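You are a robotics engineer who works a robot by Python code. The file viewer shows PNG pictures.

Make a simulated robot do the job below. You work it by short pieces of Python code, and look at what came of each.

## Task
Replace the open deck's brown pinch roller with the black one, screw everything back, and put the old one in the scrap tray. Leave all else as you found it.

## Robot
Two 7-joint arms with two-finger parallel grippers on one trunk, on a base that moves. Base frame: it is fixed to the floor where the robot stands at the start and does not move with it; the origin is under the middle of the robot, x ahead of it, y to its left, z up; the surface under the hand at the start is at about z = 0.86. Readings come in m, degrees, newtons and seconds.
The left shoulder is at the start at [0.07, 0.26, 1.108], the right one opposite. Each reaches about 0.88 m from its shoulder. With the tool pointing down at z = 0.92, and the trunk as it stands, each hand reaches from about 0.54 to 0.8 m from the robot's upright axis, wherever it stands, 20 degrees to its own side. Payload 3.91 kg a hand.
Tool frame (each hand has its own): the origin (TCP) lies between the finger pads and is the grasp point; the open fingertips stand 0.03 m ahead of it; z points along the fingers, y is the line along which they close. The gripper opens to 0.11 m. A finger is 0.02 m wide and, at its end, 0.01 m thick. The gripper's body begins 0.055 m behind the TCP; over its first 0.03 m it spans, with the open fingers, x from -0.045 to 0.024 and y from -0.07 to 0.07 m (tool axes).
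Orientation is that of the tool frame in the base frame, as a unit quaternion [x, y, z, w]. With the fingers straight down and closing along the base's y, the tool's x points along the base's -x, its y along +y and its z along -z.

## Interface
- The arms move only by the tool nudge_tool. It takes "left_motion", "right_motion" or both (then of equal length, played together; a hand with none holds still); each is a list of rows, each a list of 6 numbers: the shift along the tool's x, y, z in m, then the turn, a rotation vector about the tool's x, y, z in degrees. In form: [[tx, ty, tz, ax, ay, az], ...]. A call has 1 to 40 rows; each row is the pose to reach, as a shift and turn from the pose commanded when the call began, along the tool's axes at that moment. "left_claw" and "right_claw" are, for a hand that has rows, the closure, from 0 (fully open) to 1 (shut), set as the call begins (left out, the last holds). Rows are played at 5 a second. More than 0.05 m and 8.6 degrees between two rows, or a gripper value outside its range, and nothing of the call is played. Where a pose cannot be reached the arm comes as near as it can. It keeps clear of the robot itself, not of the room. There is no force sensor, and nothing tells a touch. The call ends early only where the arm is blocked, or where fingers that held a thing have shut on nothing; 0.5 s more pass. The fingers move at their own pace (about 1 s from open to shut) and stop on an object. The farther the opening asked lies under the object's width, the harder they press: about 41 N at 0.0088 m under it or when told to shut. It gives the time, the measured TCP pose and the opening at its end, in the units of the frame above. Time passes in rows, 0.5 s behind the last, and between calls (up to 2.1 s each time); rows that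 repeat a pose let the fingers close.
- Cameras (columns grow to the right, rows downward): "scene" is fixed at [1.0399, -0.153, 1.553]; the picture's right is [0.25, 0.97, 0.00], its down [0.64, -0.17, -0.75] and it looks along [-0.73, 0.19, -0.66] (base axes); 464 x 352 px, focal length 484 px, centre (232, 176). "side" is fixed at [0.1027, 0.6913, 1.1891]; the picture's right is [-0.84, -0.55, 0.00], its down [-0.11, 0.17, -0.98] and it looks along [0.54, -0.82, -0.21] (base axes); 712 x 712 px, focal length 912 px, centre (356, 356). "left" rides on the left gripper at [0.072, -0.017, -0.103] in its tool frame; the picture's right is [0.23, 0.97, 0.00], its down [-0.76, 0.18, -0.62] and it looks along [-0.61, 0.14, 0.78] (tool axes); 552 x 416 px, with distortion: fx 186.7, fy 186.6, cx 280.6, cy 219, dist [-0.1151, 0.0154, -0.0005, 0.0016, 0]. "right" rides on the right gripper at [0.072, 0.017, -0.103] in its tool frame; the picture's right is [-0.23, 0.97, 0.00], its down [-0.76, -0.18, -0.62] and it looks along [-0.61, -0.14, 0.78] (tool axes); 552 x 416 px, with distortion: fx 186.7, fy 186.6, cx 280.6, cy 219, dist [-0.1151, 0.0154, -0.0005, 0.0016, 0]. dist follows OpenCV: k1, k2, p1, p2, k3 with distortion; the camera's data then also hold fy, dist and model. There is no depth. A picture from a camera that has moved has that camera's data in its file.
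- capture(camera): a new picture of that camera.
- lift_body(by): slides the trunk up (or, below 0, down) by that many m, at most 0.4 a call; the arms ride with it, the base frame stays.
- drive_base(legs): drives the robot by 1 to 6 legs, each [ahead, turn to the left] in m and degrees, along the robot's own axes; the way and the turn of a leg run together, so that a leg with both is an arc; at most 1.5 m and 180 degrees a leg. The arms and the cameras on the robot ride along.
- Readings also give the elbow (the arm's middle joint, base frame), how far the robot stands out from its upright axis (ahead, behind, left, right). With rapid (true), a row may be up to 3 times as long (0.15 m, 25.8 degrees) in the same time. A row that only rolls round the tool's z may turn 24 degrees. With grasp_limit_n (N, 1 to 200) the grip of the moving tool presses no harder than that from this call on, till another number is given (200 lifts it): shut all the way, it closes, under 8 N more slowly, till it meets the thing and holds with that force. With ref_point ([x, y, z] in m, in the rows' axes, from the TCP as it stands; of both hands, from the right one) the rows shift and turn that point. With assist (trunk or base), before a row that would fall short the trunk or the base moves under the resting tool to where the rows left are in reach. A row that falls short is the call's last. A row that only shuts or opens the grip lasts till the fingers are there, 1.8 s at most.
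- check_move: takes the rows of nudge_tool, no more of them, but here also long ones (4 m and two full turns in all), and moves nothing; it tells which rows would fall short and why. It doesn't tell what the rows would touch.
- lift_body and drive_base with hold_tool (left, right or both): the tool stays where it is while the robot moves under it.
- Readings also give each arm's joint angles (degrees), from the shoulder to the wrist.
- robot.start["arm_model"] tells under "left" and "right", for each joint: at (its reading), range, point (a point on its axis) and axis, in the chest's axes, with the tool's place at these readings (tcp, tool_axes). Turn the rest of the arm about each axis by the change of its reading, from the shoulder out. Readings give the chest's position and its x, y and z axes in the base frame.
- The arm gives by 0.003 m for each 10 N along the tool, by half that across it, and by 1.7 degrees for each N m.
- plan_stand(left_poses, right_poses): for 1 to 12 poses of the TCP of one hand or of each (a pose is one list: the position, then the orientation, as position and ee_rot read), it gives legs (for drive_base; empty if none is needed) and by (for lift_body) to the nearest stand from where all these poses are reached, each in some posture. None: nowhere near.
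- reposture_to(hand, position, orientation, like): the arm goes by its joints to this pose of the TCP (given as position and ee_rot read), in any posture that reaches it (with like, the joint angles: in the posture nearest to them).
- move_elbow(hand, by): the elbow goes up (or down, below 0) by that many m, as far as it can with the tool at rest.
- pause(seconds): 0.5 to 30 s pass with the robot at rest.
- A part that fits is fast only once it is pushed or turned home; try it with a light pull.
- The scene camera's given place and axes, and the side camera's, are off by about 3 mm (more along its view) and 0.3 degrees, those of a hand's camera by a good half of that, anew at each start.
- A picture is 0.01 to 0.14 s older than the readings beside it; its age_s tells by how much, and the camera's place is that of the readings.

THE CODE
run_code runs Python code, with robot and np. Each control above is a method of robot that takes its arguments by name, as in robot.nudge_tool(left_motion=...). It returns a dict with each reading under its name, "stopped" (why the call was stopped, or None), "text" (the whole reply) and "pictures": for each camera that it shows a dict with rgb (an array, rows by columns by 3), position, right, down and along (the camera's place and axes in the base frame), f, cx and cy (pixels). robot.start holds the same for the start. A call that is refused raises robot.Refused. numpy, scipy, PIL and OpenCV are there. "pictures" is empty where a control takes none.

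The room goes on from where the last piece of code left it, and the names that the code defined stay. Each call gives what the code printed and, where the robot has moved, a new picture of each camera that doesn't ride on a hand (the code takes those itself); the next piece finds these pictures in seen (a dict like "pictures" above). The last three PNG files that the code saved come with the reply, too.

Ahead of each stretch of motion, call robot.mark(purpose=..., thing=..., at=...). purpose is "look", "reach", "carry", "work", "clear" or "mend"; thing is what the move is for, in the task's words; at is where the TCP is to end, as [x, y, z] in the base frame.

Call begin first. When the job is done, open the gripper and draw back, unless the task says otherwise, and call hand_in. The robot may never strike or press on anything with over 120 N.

Request:
begin()

```text
The code runs in /workdir/runs/start0.
time: 0.0
left_position: [0.3657, 0.1265, 1.1073]
left_ee_rot: [0.0, 1.0, 0.0, 0.0]
left_gripper_width: 0.1103
left_joint angles: [131.7, 22.1, -85.1, 123.6, -83.6, 43.4, -164.2]
left_elbow: [0.3386, 0.3739, 1.3535]
right_position: [0.5706, -0.2751, 1.0811]
right_ee_rot: [0.0, 1.0, 0.0, 0.0]
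right_gripper_width: 0.1097
right_joint angles: [131.5, 23.3, -123.2, 80.3, -83.6, 39.2, 137.9]
right_elbow: [0.3457, -0.3851, 1.3327]
trunk travel left (down, up): [-0.618, 0.322]
robot x, y, heading: [-0.003, -0.0026, -0.2]
stands out: [0.624, 0.284, 0.436, 0.47]
chest position: [-0.0009, -0.0004, 1.1077]
chest axes: [[1.0, 0.0, -0.0002], [0.0, 1.0, 0.0], [0.0002, 0.0, 1.0]]
at 0 s; pictures: scene, side
```

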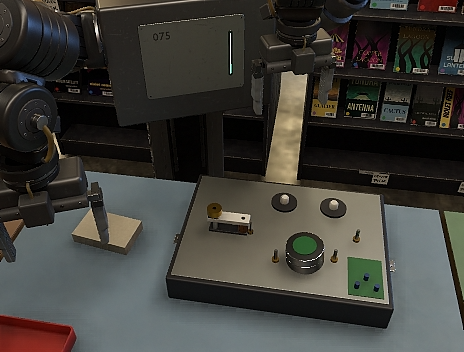

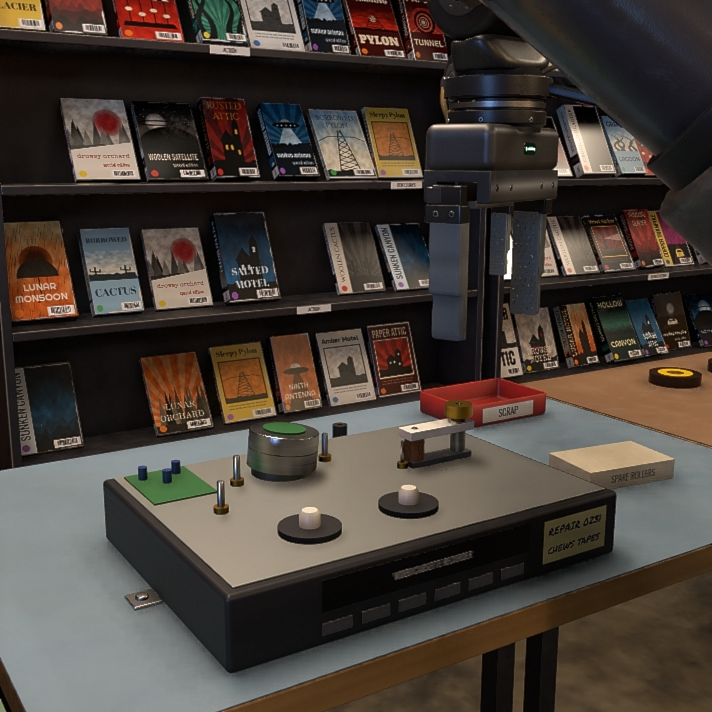

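```python
from PIL import Image
import cv2
print(robot.start.keys())
print(robot.start['arm_model'])
P={}
for c in ['scene','side','left','right']:
    r=robot.capture(camera=c)
    P[c]=r['pictures'][c]
    print(c,{k:v for k,v in P[c].items() if k!='rgb'})
def save(p,name,box=None,s=2):
    im=Image.fromarray(np.asarray(p['rgb'] if isinstance(p,dict) else p).astype(np.uint8))
    if box: im=im.crop(box)
    im=im.resize((int(im.width*s),int(im.height*s)),Image.BICUBIC)
    im.save(name)
save(P['left'],'l.png');save(P['right'],'r.png');save(P['scene'],'s.png',s=2.5)
```

```text
dict_keys(['stopped', 'text', 'time', 'left_position', 'left_ee_rot', 'left_gripper_width', 'left_joint angles', 'left_elbow', 'right_position', 'right_ee_rot', 'right_gripper_width', 'right_joint angles', 'right_elbow', 'trunk travel left (down, up)', 'robot x, y, heading', 'stands out', 'chest position', 'chest axes', 'pictures', 'arm_model'])
{'left': {'at': [131.72, 22.06, -85.11, 123.6, -83.65, 43.39, -164.15], 'range': [[-66.0, 170.0], [-23.0, 147.0], [-147.0, 147.0], [2.0, 144.0], [-84.0, 84.0], [-115.0, 115.0], [-172.0, 172.0]], 'point': [[0.0698, 0.1878, 0.0001], [0.0698, 0.2602, 0.0001], [0.1483, 0.3028, 0.0701], [0.3384, 0.3737, 0.2432], [0.3143, 0.1408, 0.2457], [0.3655, 0.1263, 0.1894], [0.3655, 0.1264, 0.1344]], 'axis': [[0.0, -1.0, 0.0], [-0.6656, 0.0, 0.7463], [-0.6917, -0.3756, -0.6169], [0.6871, -0.0791, -0.7222], [-0.6992, 0.1982, -0.6869], [0.2723, 0.9622, 0.0005], [0.0, -0.0005, 1.0]], 'slides': [False, False, False, False, False, False, False], 'tcp': [0.3655, 0.1264, -0.0006], 'tool_axes': [[-1.0, -0.0009, 0.0], [-0.0009, 1.0, 0.0005], [0.0, 0.0005, -1.0]]}, 'right': {'at': [131.46, 23.32, -123.2, 80.33, -83.65, 39.16, 137.95], 'range': [[-66.0, 170.0], [-23.0, 147.0], [-147.0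, 147.0], [2.0, 144.0], [-84.0, 84.0], [-115.0, 115.0], [-172.0, 172.0]], 'point': [[0.0698, -0.1877, 0.0001], [0.0698, -0.2601, 0.0001], [0.1479, -0.305, 0.0691], [0.3491, -0.3861, 0.2243], [0.5335, -0.2418, 0.2239], [0.5699, -0.2746, 0.1638], [0.5699, -0.2746, 0.1088]], 'axis': [[0.0, -1.0, 0.0], [0.6622, 0.0, -0.7493], [0.6881, -0.3958, 0.6081], [-0.3917, 0.5028, 0.7705], [0.5757, -0.5193, 0.6316], [0.67, 0.7424, -0.0003], [-0.0002, -0.0003, -1.0]], 'slides': [False, False, False, False, False, False, False], 'tcp': [0.5698, -0.2747, -0.0262], 'tool_axes': [[-1.0, 0.0002, 0.0002], [0.0002, 1.0, -0.0003], [-0.0002, -0.0003, -1.0]]}}
scene {'position': array([ 1.0399, -0.153 ,  1.553 ]), 'right': array([0.2546, 0.967 , 0.    ]), 'down': array([ 0.6383, -0.1681, -0.7512]), 'along': array([-0.7264,  0.1913, -0.6601]), 'f': 483.6, 'cx': 232.0, 'cy': 176.0, 'age_s': 0.081}
side {'position': array([0.1027, 0.6913, 1.1891]), 'right': array([-0.8351, -0.5501,  0.    ]), 'down': array([-0.1147,  0.1742, -0.978 ]), 'along': array([ 0.538 , -0.8168, -0.2085]), 'f': 912.2, 'cx': 356.0, 'cy': 356.0, 'age_s': 0.075}
left {'position': array([0.2942, 0.1093, 1.2115]), 'right': array([-0.2291,  0.9734,  0.0015]), 'down': array([0.7615, 0.1783, 0.6232]), 'along': array([ 0.6063,  0.144 , -0.7821]), 'f': 186.7, 'cx': 280.6, 'cy': 219.0, 'fy': 186.6, 'dist': array([-0.1151,  0.0154, -0.0005,  0.0016,  0.    ]), 'model': 'radial', 'age_s': 0.032}
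right {'position': array([ 0.4978, -0.2577,  1.1829]), 'right': array([ 0.2269,  0.9739, -0.0017]), 'down': array([ 0.7613, -0.1763,  0.6239]), 'along': array([ 0.6074, -0.1429, -0.7814]), 'f': 186.7, 'cx': 280.6, 'cy': 219.0, 'fy': 186.6, 'dist': array([-0.1151,  0.0154, -0.0005,  0.0016,  0.    ]), 'model': 'radial', 'age_s': 0.04}
at 0 s; pictures: l.png, r.png, s.png
```

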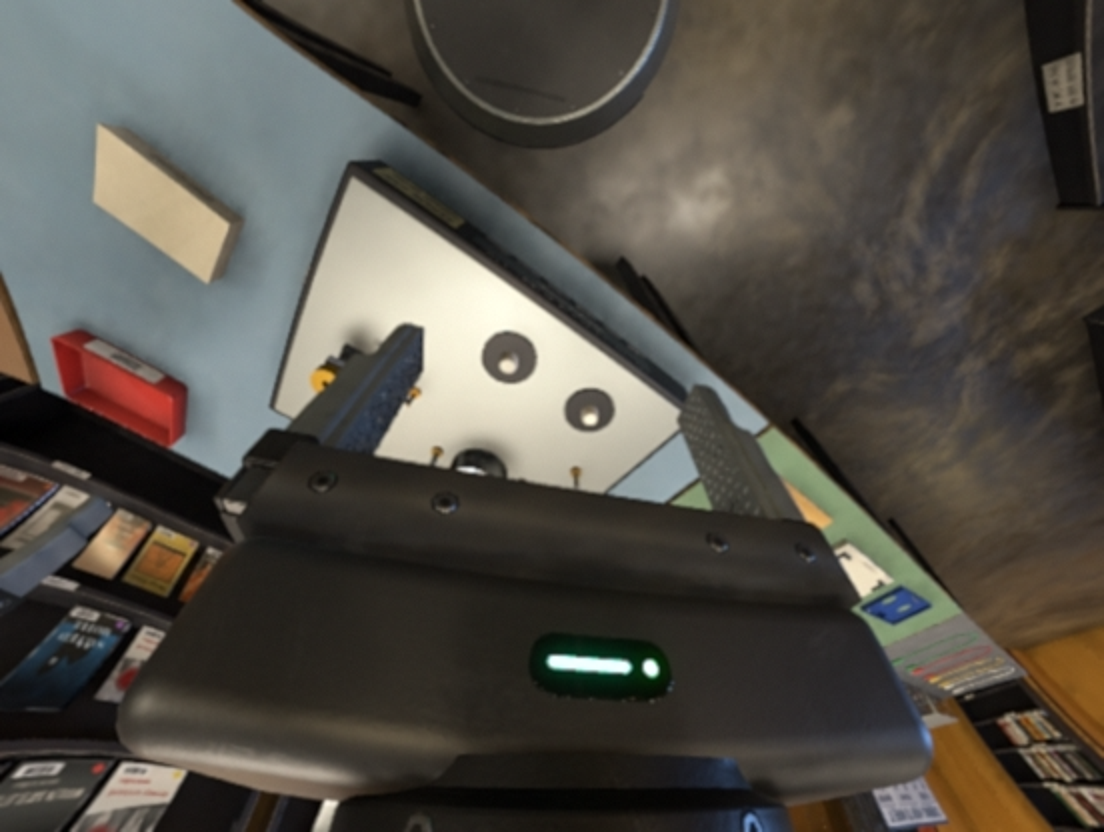

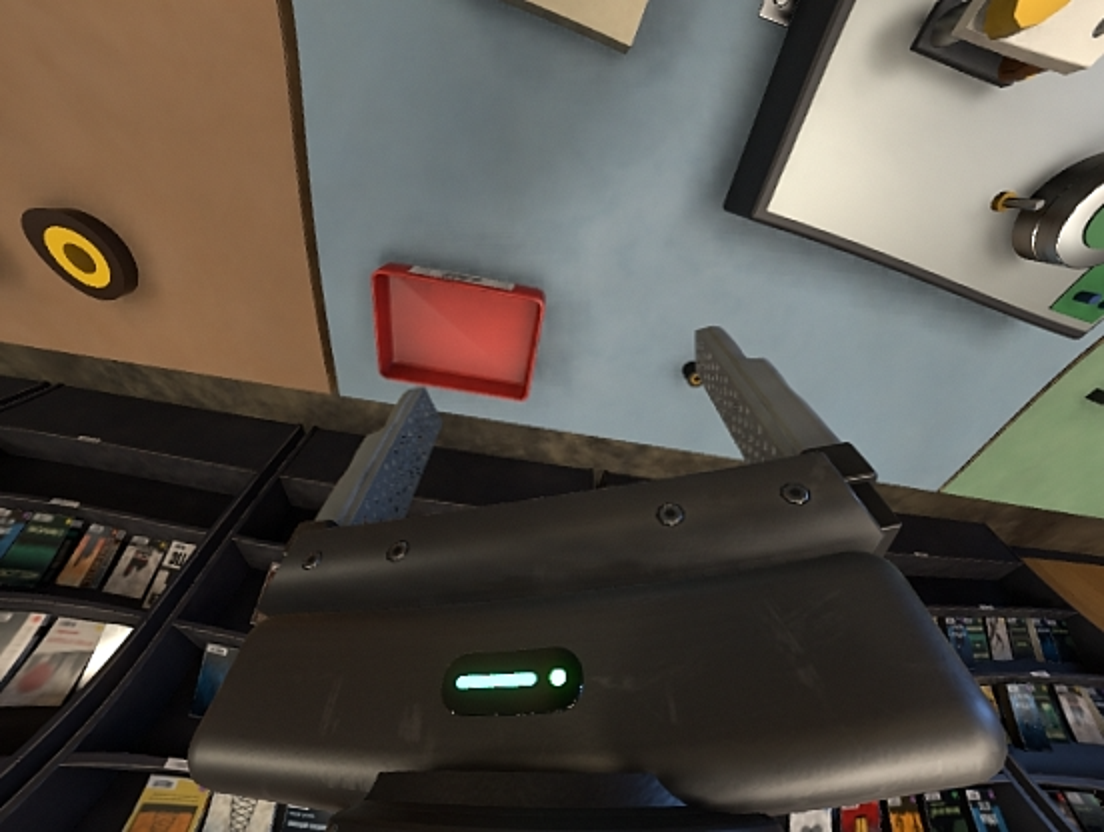

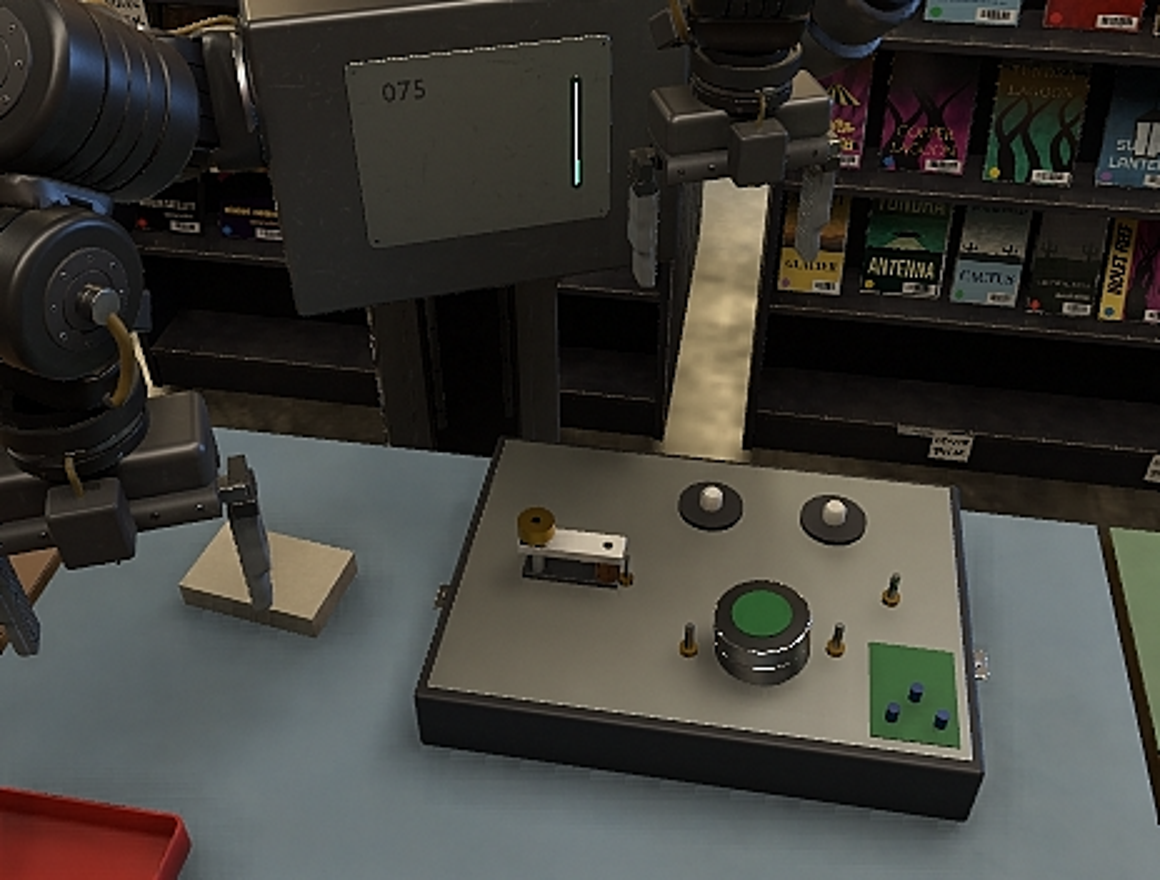

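```python
def avg(c,n=8):
    ps=[robot.capture(camera=c)['pictures'][c] for i in range(n)]
    p=dict(ps[-1]); p['rgb']=np.mean([q['rgb'].astype(float) for q in ps],axis=0)
    print('noise',np.std([q['rgb'].astype(float) for q in ps],axis=0).mean())
    return p
A={c:avg(c,4) for c in ['scene','side','right']}
save(A['side'],'a.png',(385,385,495,485),10)
save(A['scene'],'b.png',(195,190,270,250),14)
save(A['right'],'c.png',(432,0,552,90),9)
```

```text
noise 0.5903916267458418
noise 0.599949310136974
noise 5.545027670990362
at 0 s; pictures: a.png, b.png, c.png
```

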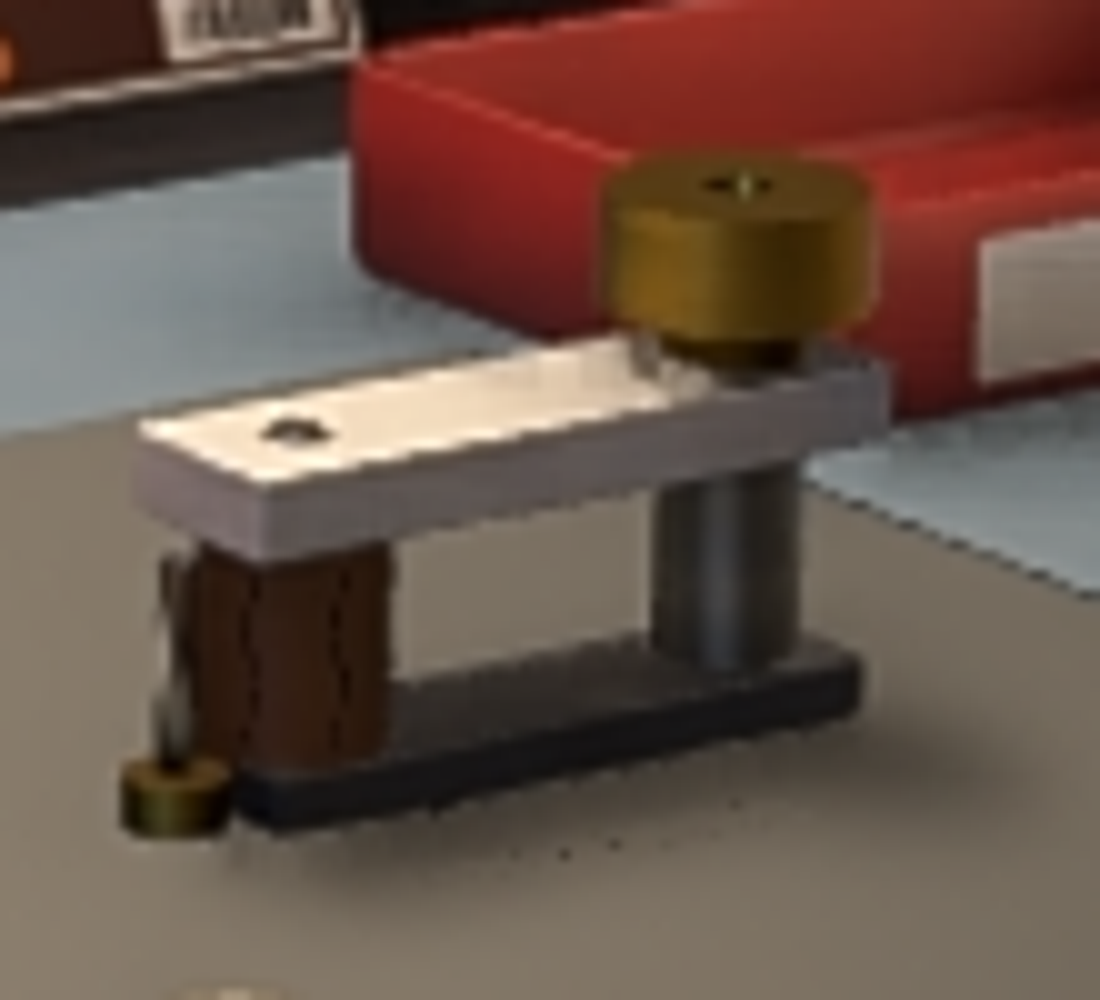

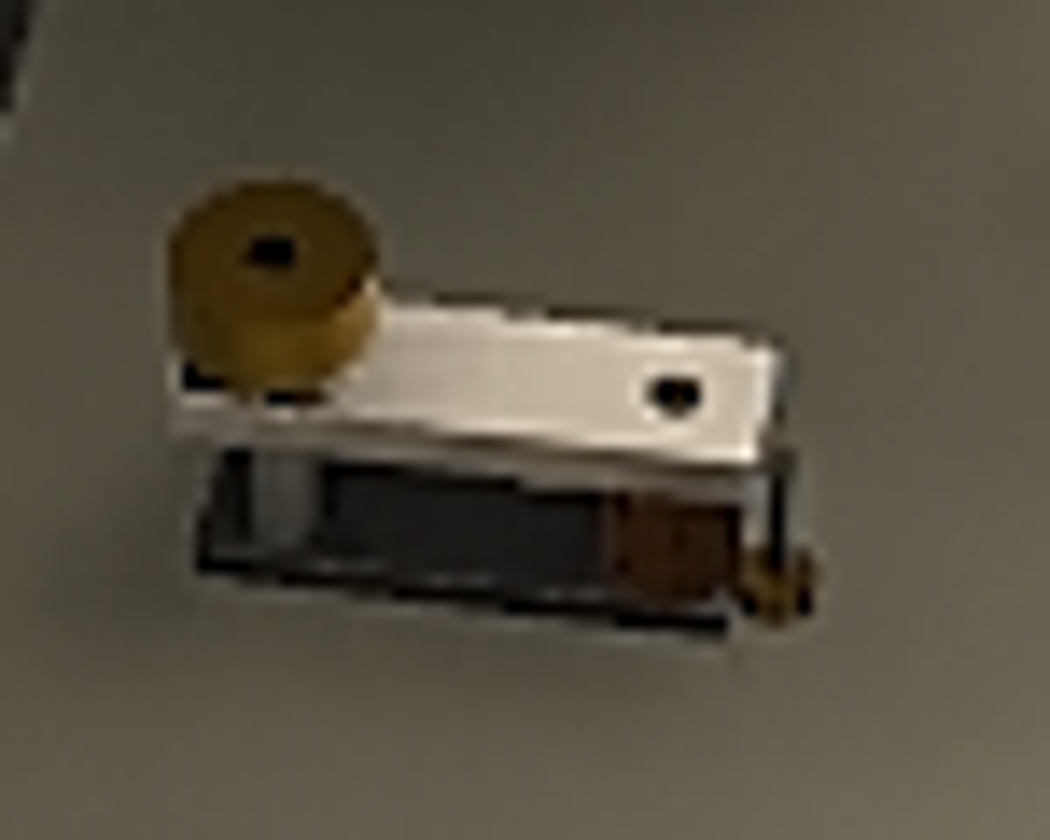

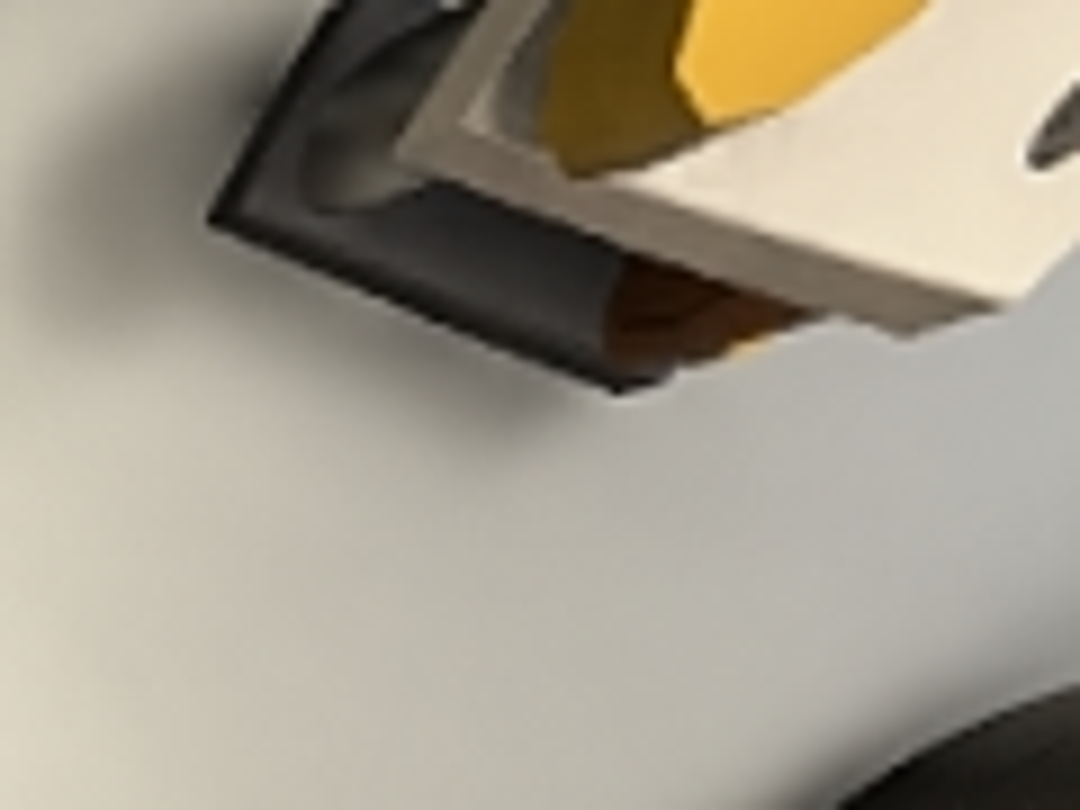

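```python
from scipy.spatial.transform import Rotation as Rot, Slerp
from scipy.optimize import least_squares
np.set_printoptions(precision=4,suppress=True,linewidth=160)
def camR(p):
    M=np.array([p['right'],p['down'],p['along']],float).T
    u,s,vt=np.linalg.svd(M); return u@vt
def Kof(p): return np.array([[p['f'],0,p['cx']],[0,p.get('fy',p['f']),p['cy']],[0,0,1.]])
def ray(p,uv):
    uv=np.array(uv,float)
    if 'dist' in p:
        n=cv2.undistortPointsIter(uv.reshape(1,1,2),Kof(p),np.array(p['dist'],float),None,None,(cv2.TERM_CRITERIA_COUNT|cv2.TERM_CRITERIA_EPS,200,1e-10)).ravel()
    else: n=np.array([(uv[0]-p['cx'])/p['f'],(uv[1]-p['cy'])/p['f']])
    d=camR(p)@np.array([n[0],n[1],1]); return np.array(p['position'],float),d/np.linalg.norm(d)
def proj(p,X):
    X=np.atleast_2d(np.array(X,float)); c=(X-p['position'])@camR(p)
    x=c[:,0]/c[:,2];y=c[:,1]/c[:,2]
    if 'dist' in p:
        k1,k2,p1,p2,k3=p['dist'];r2=x*x+y*y;g=1+k1*r2+k2*r2**2+k3*r2**3
        x,y=x*g+2*p1*x*y+p2*(r2+2*x*x),y*g+p1*(r2+2*y*y)+2*p2*x*y
    return np.stack([p['f']*x+p['cx'],p.get('fy',p['f'])*y+p['cy']],1)
def onz(p,uv,z):
    o,d=ray(p,uv); return o+d*(z-o[2])/d[2]
def tri(obs):
    M=np.zeros((3,3));b=np.zeros(3);rs=[]
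    for p,uv in obs:
        o,d=ray(p,uv);N=np.eye(3)-np.outer(d,d);M+=N;b+=N@o;rs.append((o,N))
    X=np.linalg.solve(M,b); return X,[round(float(np.linalg.norm(N@(X-o)))*1000,2) for o,N in rs]
sd=lambda x,y:(385+x/10,385+y/10)
sc=lambda x,y:(195+x/14,190+y/14)
rr=lambda x,y:(432+x/9,y/9)
for n,a,b in [('nut top',(738,185),(271,251)),('pin hole',(297,432),(675,395)),('corner near +y',(268,485),(778,345)),('corner far +y',(137,425),(757,462)),('capstan base',(175,772),(778,582)),('capstan top',(175,552),(780,455))]:
    print(n,tri([(A['side'],sd(*a)),(A['scene'],sc(*b))]))
print(tri([(A['side'],sd(137,425)),(A['scene'],sc(757,462)),(A['right'],rr(1012,305))]))
print('black',tri([(A['side'],(340,424)),(A['right'],(347.5,189.5))]))
save(A['side'],'a.png',(310,400,370,450),14)
save(A['right'],'c.png',(320,160,380,210),14)
save(P['left'],'b.png',(140,150,230,230),10)
```

```text
nut top (array([ 0.4697, -0.0348,  0.9714]), [1.5, 1.5])
pin hole (array([0.4906, 0.0101, 0.9556]), [1.79, 1.79])
corner near +y (array([0.4852, 0.0247, 0.9552]), [1.87, 1.87])
corner far +y (array([0.5036, 0.0165, 0.9556]), [2.02, 2.02])
capstan base (array([0.4967, 0.0217, 0.9257]), [2.4, 2.4])
capstan top (array([0.4958, 0.0222, 0.9468]), [1.61, 1.61])
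(array([0.5059, 0.0128, 0.9533]), [2.69, 5.07, 5.26])
black (array([ 0.6941, -0.1747,  0.8813]), [1.99, 1.99])
at 0 s; pictures: a.png, c.png, b.png
```

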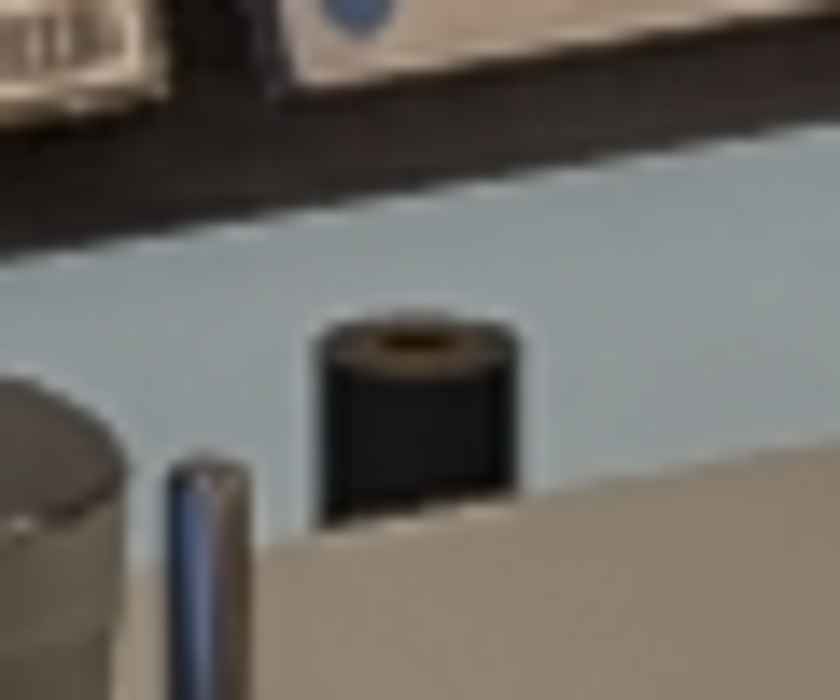

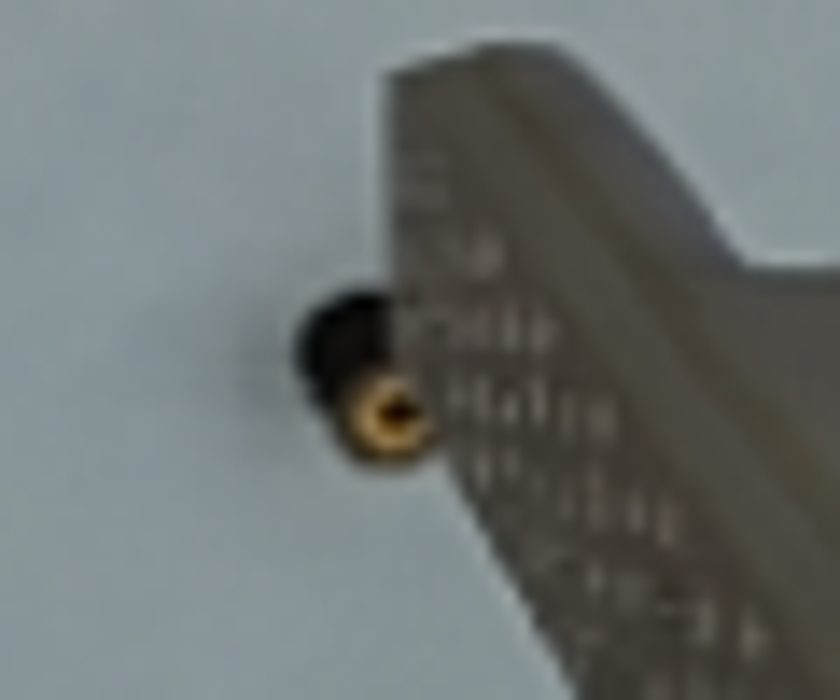

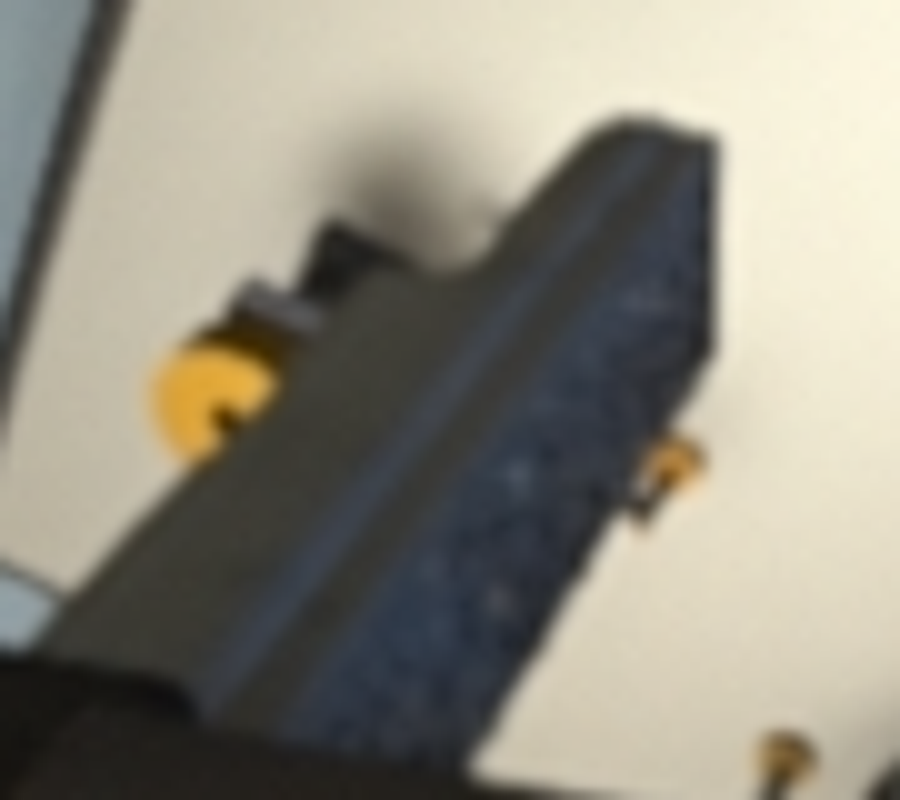

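```python
R0=Rot.from_quat([0,1,0,0])
def RY(yaw): return Rot.from_euler('z',yaw,degrees=True)*R0
def pose(p,yaw): return [float(v) for v in p]+[float(v) for v in RY(yaw).as_quat()]
AM=robot.start['arm_model']
def fk(h,q,chest=np.array([-0.0009,-0.0004,1.1077]),full=False):
    m=AM[h];R=Rot.identity();t=np.zeros(3);pts=[]
    for i in range(7):
        r=Rot.from_rotvec(np.array(m['axis'][i])*np.radians(q[i]-m['at'][i]));p=np.array(m['point'][i])
        pts.append(R.apply(p)+t+chest)
        t=t+R.apply(p-r.apply(p));R=R*r
    p=R.apply(m['tcp'])+t+chest;Rt=R*Rot.from_matrix(np.array(m['tool_axes']).T)
    return (p,Rt,pts) if full else (p,Rt)
def ik(h,p,R,q0,dz=0):
    lo,hi=np.array(AM[h]['range']).T;ch=np.array([-0.0009,-0.0004,1.1077+dz])
    def f(q):
        a,b=fk(h,q,ch);return np.r_[(a-p)*1000,(b*R.inv()).as_rotvec()*300,(q-q0)*0.003]
    s=least_squares(f,np.clip(q0,lo+.01,hi-.01),bounds=(lo,hi));return s.x.round(1),round(float(np.linalg.norm(s.fun[:6])),2)
for c,uv in [('tray',(230,166)),('t1',(187,133)),('t2',(273,145)),('t3',(264,200)),('t4',(190,188))]:
    print(c,onz(A['right'],uv,0.885))
for dz in [0,-0.05,-0.1,-0.15]:
    print('dz',dz)
    for h,p,y in [('right',[.47,-.035,.989],0),('right',[.47,-.035,1.05],0),('right',[.49,.01,.965],65),('right',[.694,-.175,.895],65),('right',[.65,-.35,.91],65),('left',[.48,-.012,.975],65),('left',[.48,-.012,1.05],65)]:
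        print(h,p,y,ik(h,np.array(p),RY(y),np.array(AM[h]['at']),dz))
r=robot.plan_stand(left_poses=[pose([.48,-.012,.975],65),pose([.48,-.012,1.04],65)],right_poses=[pose([.47,-.035,.989],y) for y in (0,90,180,270)]+[pose([.49,.01,.965],65),pose([.694,-.175,.895],65),pose([.65,-.35,.9],30)])
print(r['text'] if r else r)
```

```text
tray [ 0.5983 -0.3696  0.885 ]
t1 [ 0.5293 -0.4156  0.885 ]
t2 [ 0.5815 -0.2901  0.885 ]
t3 [ 0.6774 -0.3323  0.885 ]
t4 [ 0.6196 -0.4596  0.885 ]
dz 0
right [0.47, -0.035, 0.989] 0 (array([115.3,   4.1, -98.7,  90.4, -84. ,  28. , 172. ]), 33.97)
right [0.47, -0.035, 1.05] 0 (array([ 124.1,    3.5, -100. ,   89.3,  -84. ,   35.9,  172. ]), 22.71)
right [0.49, 0.01, 0.965] 65 (array([ 120.7,   -3.1, -111.6,   92. ,  -65.5,   29.9,  120.7]), 0.0)
right [0.694, -0.175, 0.895] 65 (array([ 107.8,   -2. , -147. ,   47.1,  -53.2,   50.5,   82.2]), 0.0)
right [0.65, -0.35, 0.91] 65 (array([ 116.2,   20.4, -147. ,   66.8,  -53.9,   40.1,   72. ]), 0.0)
left [0.48, -0.012, 0.975] 65 (array([ 113.5,   -1.3,  -97.4,   90.8,  -81.7,   23.4, -112.7]), 0.0)
left [0.48, -0.012, 1.05] 65 (array([ 122.7,   -2.1,  -97.4,   85.7,  -84. ,   33.2, -117.5]), 0.0)
dz -0.05
right [0.47, -0.035, 0.989] 0 (array([122.5,   3.6, -99.8,  89.5, -84. ,  34.6, 172. ]), 25.21)
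right [0.47, -0.035, 1.05] 0 (array([ 130.8,    3.2, -101. ,   88.1,  -84. ,   41.7,  172. ]), 8.92)
right [0.49, 0.01, 0.965] 65 (array([ 126.1,   -3.1, -110.5,   89.5,  -67.6,   36.2,  118.3]), 0.0)
right [0.694, -0.175, 0.895] 65 (array([ 111. ,   -3.5, -147. ,   43. ,  -60.2,   55.6,   76. ]), 0.0)
right [0.65, -0.35, 0.91] 65 (array([ 120.3,   19.3, -147. ,   64.6,  -58.9,   44.6,   68.3]), 0.0)
left [0.48, -0.012, 0.975] 65 (array([ 119.1,   -1.7,  -96.4,   87.7,  -84. ,   29.4, -115.7]), 0.0)
left [0.48, -0.012, 1.05] 65 (array([ 130.1,   -3.7, -101. ,   80.6,  -84. ,   41.7, -122.5]), 0.0)
dz -0.1
right [0.47, -0.035, 0.989] 0 (array([ 129.4,    3.2, -100.8,   88.4,  -84. ,   40.5,  172. ]), 12.28)
right [0.47, -0.035, 1.05] 0 (array([ 137.9,    1.7, -104.6,   84. ,  -84. ,   48.8,  168.5]), 0.0)
right [0.49, 0.01, 0.965] 65 (array([ 131.6,   -3.8, -110.7,   85.5,  -69.8,   43.2,  114.4]), 0.0)
right [0.694, -0.175, 0.895] 65 (array([ 112.9,   -5.8, -147. ,   35.6,  -71.1,   60.3,   65.3]), 5.32)
right [0.65, -0.35, 0.91] 65 (array([ 123.3,   17.1, -147. ,   59.5,  -66.1,   49.7,   61.8]), 0.0)
left [0.48, -0.012, 0.975] 65 (array([ 126.4,   -2.8,  -98.9,   83.4,  -84. ,   37.3, -119.7]), 0.0)
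left [0.48, -0.012, 1.05] 65 (array([ 138. ,   -6.8, -107.7,   73.4,  -84. ,   52.1, -129.8]), 0.0)
dz -0.15
right [0.47, -0.035, 0.989] 0 (array([ 136.1,    2.4, -103.1,   85.6,  -84. ,   46.7,  170.2]), 0.0)
right [0.47, -0.035, 1.05] 0 (array([ 146.1,   -3. , -114.4,   75.3,  -84. ,   60.5,  158.7]), 0.0)
right [0.49, 0.01, 0.965] 65 (array([ 137.5,   -5.7, -113.3,   79.8,  -71.4,   51.4,  109.1]), 0.0)
right [0.694, -0.175, 0.895] 65 (array([ 118. ,   -5.3, -147. ,   37.8,  -72.8,   62.2,   64.4]), 16.46)
right [0.65, -0.35, 0.91] 65 (array([ 122.9,   12.7, -147. ,   45.9,  -80.9,   55.7,   45.9]), 0.0)
left [0.48, -0.012, 0.975] 65 (array([ 134. ,   -5. , -103.8,   77.3,  -84. ,   46.5, -125.8]), 0.0)
left [0.48, -0.012, 1.05] 65 (array([ 146.2,  -12.9, -120.6,   63.8,  -84. ,   67.3, -141. ]), 0.0)
legs: [[0.075, 0.0]]
by: 0.0
at 0 s; pictures: scene, side
```

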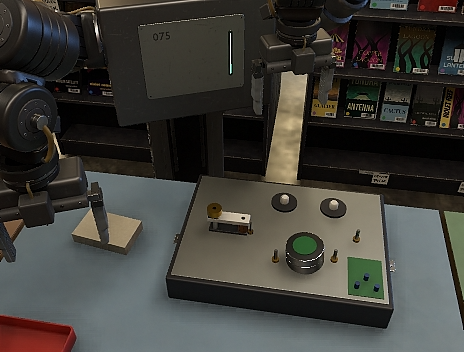

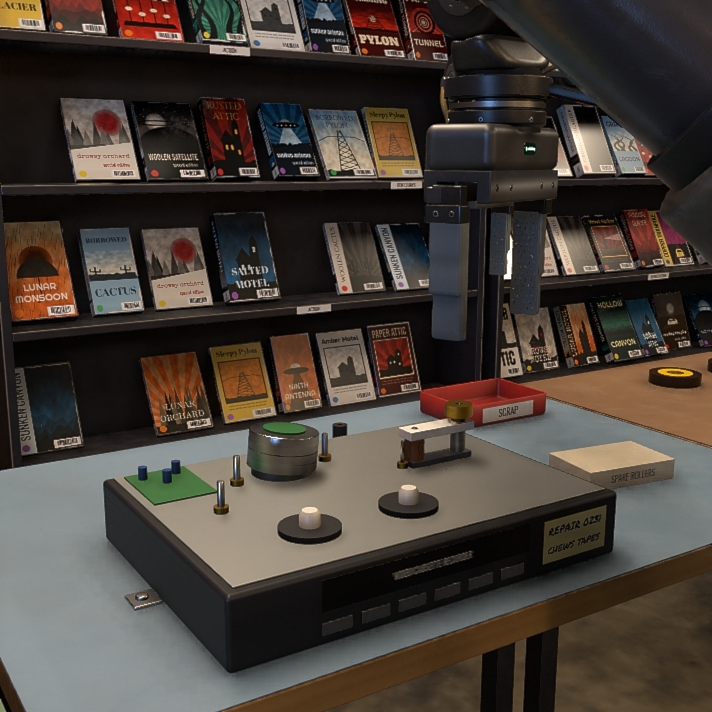

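```python
cmd={'left':[np.array([0.3657,0.1265,1.1075]),0.0],'right':[np.array([0.5701,-0.2749,1.0809]),0.0]}
LOG=[]
def rows_for(h,ps):
    p0,y0=cmd[h];Ri=RY(y0).inv()
    return [[*map(float,Ri.apply(np.array(p)-p0)),0.,0.,float(-(y-y0))] for p,y in ps]
def path(h,wps,v=0.03,w=8.3,n=None,smooth=0.0):
    pts=np.array([[*cmd[h][0],cmd[h][1]]]+[[*a[0],a[1]] for a in wps],float)
    vs=[a[2] if len(a)>2 else v for a in wps]
    dt=[max(np.linalg.norm(b[:3]-a[:3])/s,abs(b[3]-a[3])/w,1e-6) for a,b,s in zip(pts[:-1],pts[1:],vs)]
    T=np.r_[0,np.cumsum(dt)]
    n=max(n or 0,int(np.ceil(T[-1]-1e-9)))
    t=np.linspace(0,T[-1],n+1)[1:]
    Q=np.stack([np.interp(t,T,pts[:,i]) for i in range(4)],1)
    return [(q[:3],q[3]) for q in Q]
def claw(wd): return float(np.clip(1-wd/0.11,0,1))
def play(left=None,right=None,lw=None,rw=None,quiet=False,**kw):
    a=dict(kw);n=max(len(left or []),len(right or []))
    for h,ps,wd in (('left',left,lw),('right',right,rw)):
        if ps:
            ps=list(ps)+[ps[-1]]*(n-len(ps));a[h+'_motion']=rows_for(h,ps)
            if wd is not None:a[h+'_claw']=claw(wd)
    r=robot.nudge_tool(**a)
    for h,ps in (('left',left),('right',right)):
        if ps:
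            cmd[h]=[np.array(ps[-1][0],float),float(ps[-1][1])]
            e=(Rot.from_quat(r[h+'_ee_rot'])*RY(cmd[h][1]).inv()).as_rotvec(degrees=True)
            print(h,'cmd',cmd[h][0],round(cmd[h][1],1),'err mm',((np.array(r[h+'_position'])-cmd[h][0])*1000).round(1),'rot',e.round(2),'w',r[h+'_gripper_width'],'q',r[h+'_joint angles'],'chest z',r['chest position'][2])
    if r['stopped']: print('STOPPED',r['text'])
    LOG.append((dict((h,(cmd[h][0].copy(),cmd[h][1])) for h in cmd),{k:v for k,v in r.items() if k!='pictures'}))
    return r
def hold(h,n=1): return [(cmd[h][0].copy(),cmd[h][1])]*n
def snap(h,n=6):
    ps=[robot.capture(camera=h)['pictures'][h] for i in range(n)]
    p=dict(ps[-1]); p['rgb']=np.mean([q['rgb'].astype(float) for q in ps],axis=0)
    if h in cmd: p['cmd']=(cmd[h][0].copy(),cmd[h][1]);p['hand']=h
    return p
N=np.array([.4697,-.0348,0])
Z=lambda p,z:np.array([p[0],p[1],z])
ps=[(Z(N,1.03),20),(Z(N,.989),20),(Z(N,.989),120),(Z(N,.989),220),(Z(N,.989),340)]
print(robot.check_move(right_motion=rows_for('right',ps))['text'])
ps=[([.49,.01,1.03],65),([.49,.01,.965],65),([.49,.01,1.03],65),([.6,-.37,1.0],65),([.6,-.37,.9],65),([.6,-.37,.97],65),([.694,-.175,.97],65),([.694,-.175,.895],65)]
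print(robot.check_move(right_motion=rows_for('right',ps))['text'])
ps=[([.48,-.012,1.03],65),([.48,-.012,.975],65),([.48,-.012,1.03],65),([.5,.22,1.06],65)]
print(robot.check_move(left_motion=rows_for('left',ps))['text'])
```

```text
every row is in reach
every row is in reach
every row is in reach
at 0 s; pictures: scene, side
```

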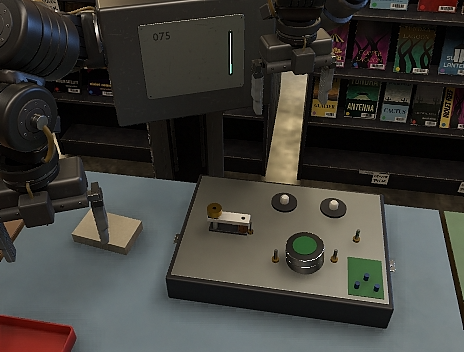

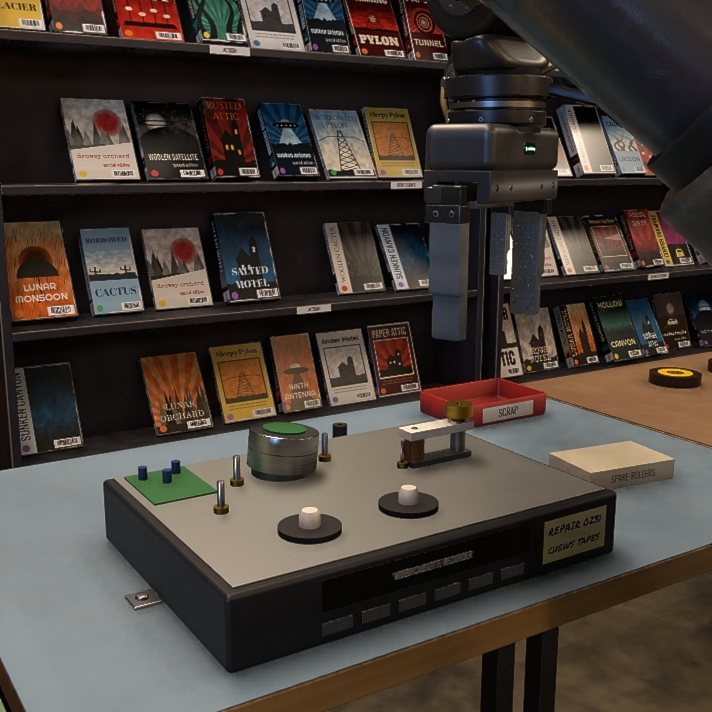

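```python
A['right']['cmd']=(cmd['right'][0].copy(),0.);A['right']['hand']='right'
A['left']=snap('left')
robot.mark(purpose='reach',thing='thumb nut of the pinch roller',at=[.4697,-.0348,1.02])
r=play(left=path('left',[([.48,.22,1.08],65)],n=10),right=path('right',[(Z(N,1.02),20)],n=10),lw=0.05,rw=0.05)
R1=snap('right');L1=snap('left');S1=avg('side',2);C1=avg('scene',2)
save(R1,'r.png');save(L1,'l.png');save(S1,'a.png',(385,330,525,485),7)
```

```text
left cmd [0.48 0.22 1.08] 65.0 err mm [-1.1 -0.2  0. ] rot [-0.03  0.25 -0.16] w 0.0505 q [139.1, 26.6, -119.5, 107.3, -72.6, 39.7, -129.8] chest z 1.1074
right cmd [ 0.4697 -0.0348  1.02  ] 20.0 err mm [ 0.9 -0.1  1.2] rot [-0.36  0.05 -0.19] w 0.0501 q [127.3, 4.4, -108.3, 100.1, -68.5, 33.9, 166.4] chest z 1.1074
noise 0.39747782792576697
noise 0.39245261069749215
at 3 s; pictures: scene, side, r.png, l.png, a.png
```

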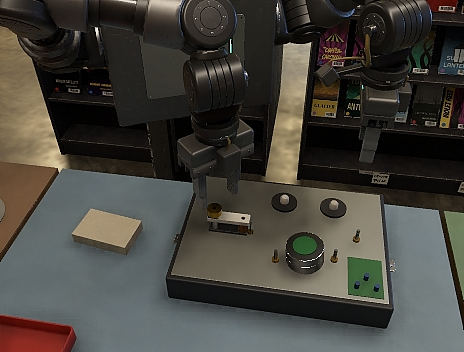

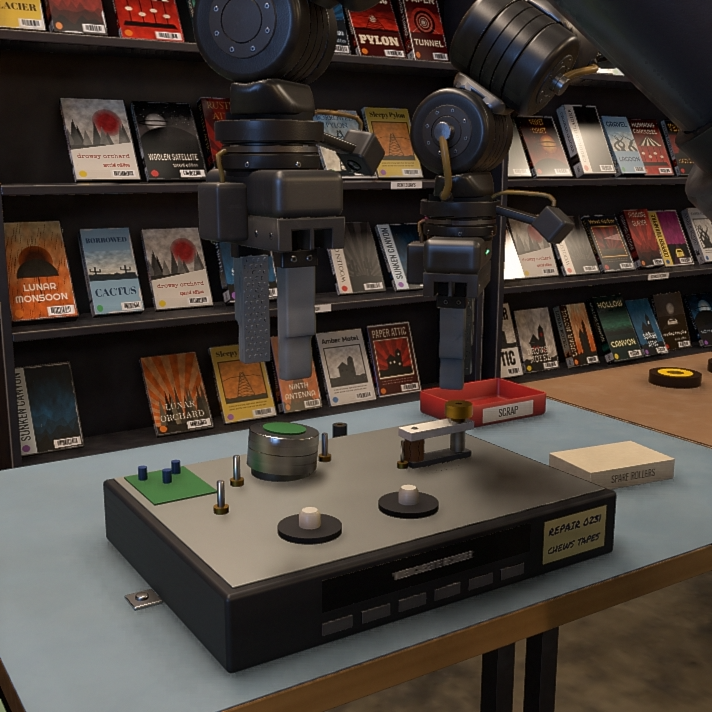

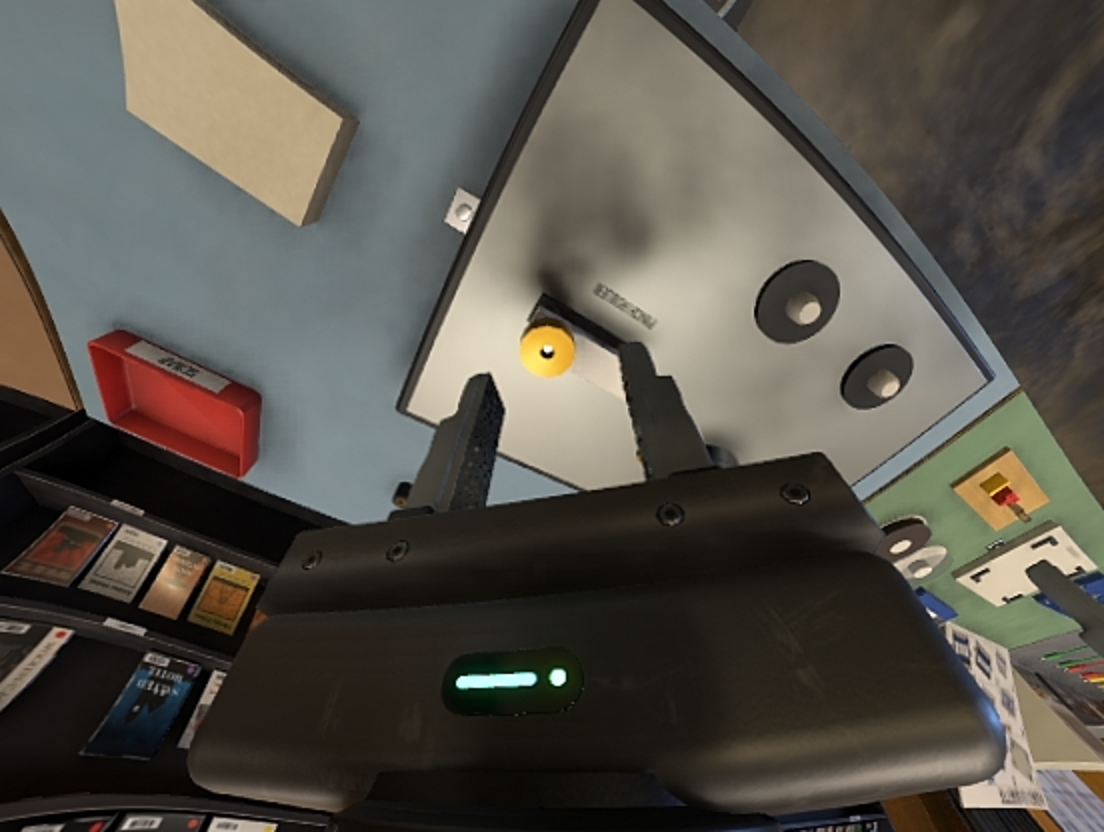

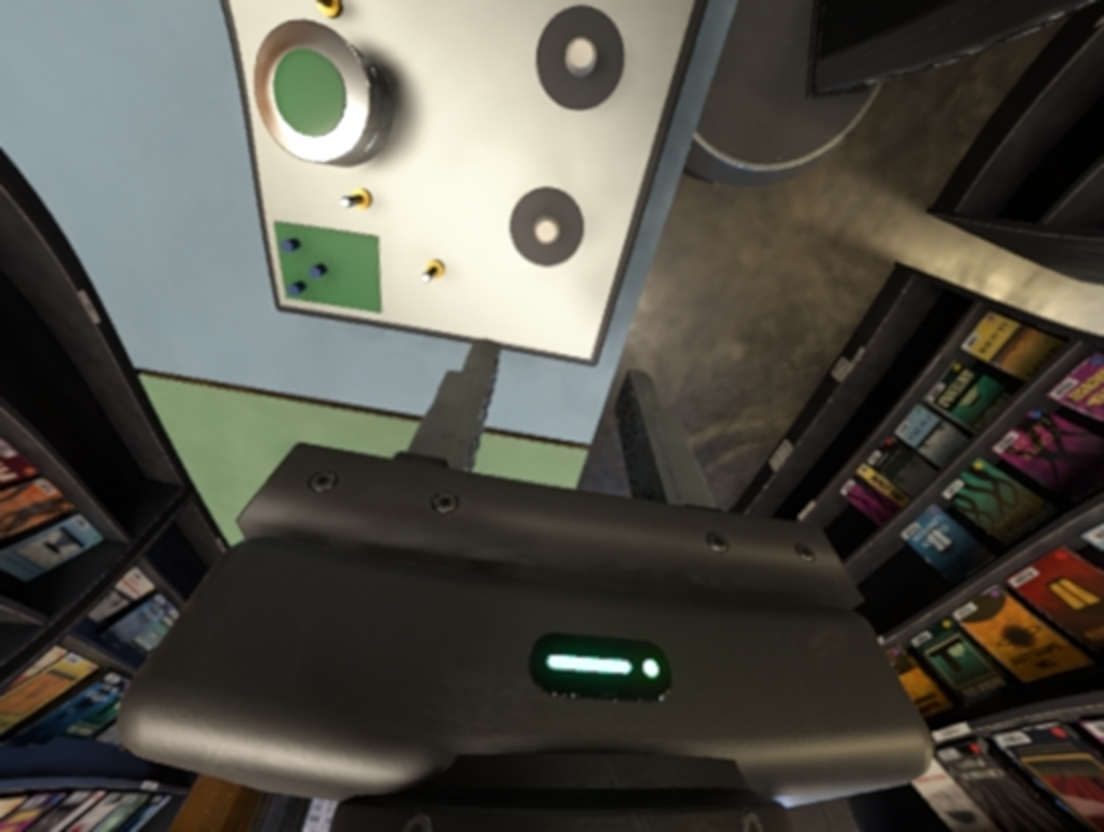

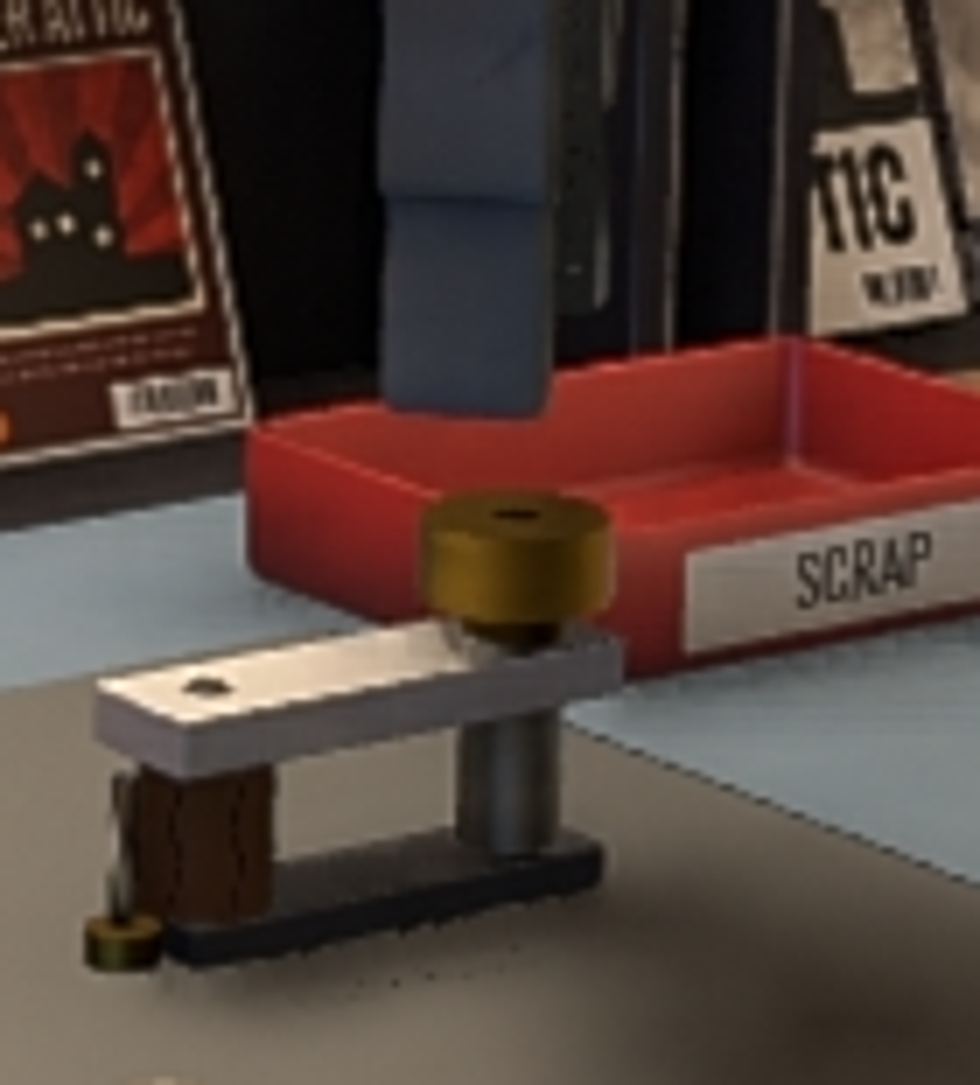

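```python
CT={}
for h in ['left','right']:
    c=robot.capture(camera=h);p=c['pictures'][h]
    print(c['text'][:600])
    Rm=Rot.from_quat(r[h+'_ee_rot']).as_matrix();pm=np.array(r[h+'_position'])
    CT[h]=(Rm.T@(p['position']-pm),Rm.T@camR(p));print(CT[h])
def toolcam(p,h=None):
    h=h or p['hand'];q=dict(p);t,M=CT[h]
    q.update(position=t,right=M[:,0],down=M[:,1],along=M[:,2]);return q
def cmdcam(p):
    h=p['hand'];q=dict(p);t,M=CT[h];Rm=RY(p['cmd'][1]).as_matrix();M=Rm@M
    q.update(position=p['cmd'][0]+Rm@t,right=M[:,0],down=M[:,1],along=M[:,2]);return q
def zoom(p,name,box,s,pts=None,lines=None,gamma=1.0):
    im=(255*(np.clip(p['rgb'],0,255)/255.)**gamma).astype(np.uint8)
    im=np.array(Image.fromarray(im).crop(box).resize((int((box[2]-box[0])*s),int((box[3]-box[1])*s)),Image.BICUBIC))
    for L in (lines or []):
        u=((proj(p,L)-np.array(box[:2]))*s*16).astype(np.int32);cv2.polylines(im,[u],False,(0,255,0),1,cv2.LINE_AA,4)
    if pts is not None:
        for u in (proj(p,pts)-np.array(box[:2]))*s: cv2.drawMarker(im,(int(u[0]),int(u[1])),(255,0,0),cv2.MARKER_CROSS,12,1)
    if name: Image.fromarray(im).save(name)
    return im
def circ(c,rad,n=48):
    a=np.linspace(0,2*np.pi,n+1);return np.array(c)+rad*np.stack([np.cos(a),np.sin(a),0*a],1)
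def fing(wd):
    L=[]
    for s in (-1,1):
        y=s*wd/2;L.append(np.array([[.01,y,-.03],[.01,y,.03],[-.01,y,.03],[-.01,y,-.03]]));L.append(np.array([[.01,y,.03],[.01,y+s*.01,.03],[.01,y+s*.01,0]]))
    return L
zoom(toolcam(R1),'a.png',(220,140,340,230),9,lines=fing(.05)+[circ([0,0,1.02-.9714],.012)],gamma=.6)
zoom(toolcam(A['right']),'b.png',(180,150,400,260),5,lines=fing(.11),gamma=.6)
zoom(toolcam(L1),'c.png',(220,150,340,240),9,lines=fing(.05),gamma=.6)
```

```text
taken
(array([ 0.0708, -0.0185, -0.1032]), array([[ 0.2274, -0.7613, -0.6073],
       [ 0.9738,  0.1795,  0.1397],
       [ 0.0027, -0.6231,  0.7821]]))
taken
(array([ 0.0718,  0.0172, -0.1016]), array([[-0.2259, -0.7591, -0.6106],
       [ 0.9742, -0.1769, -0.1405],
       [-0.0013, -0.6265,  0.7794]]))
at 3 s; pictures: a.png, b.png, c.png
```

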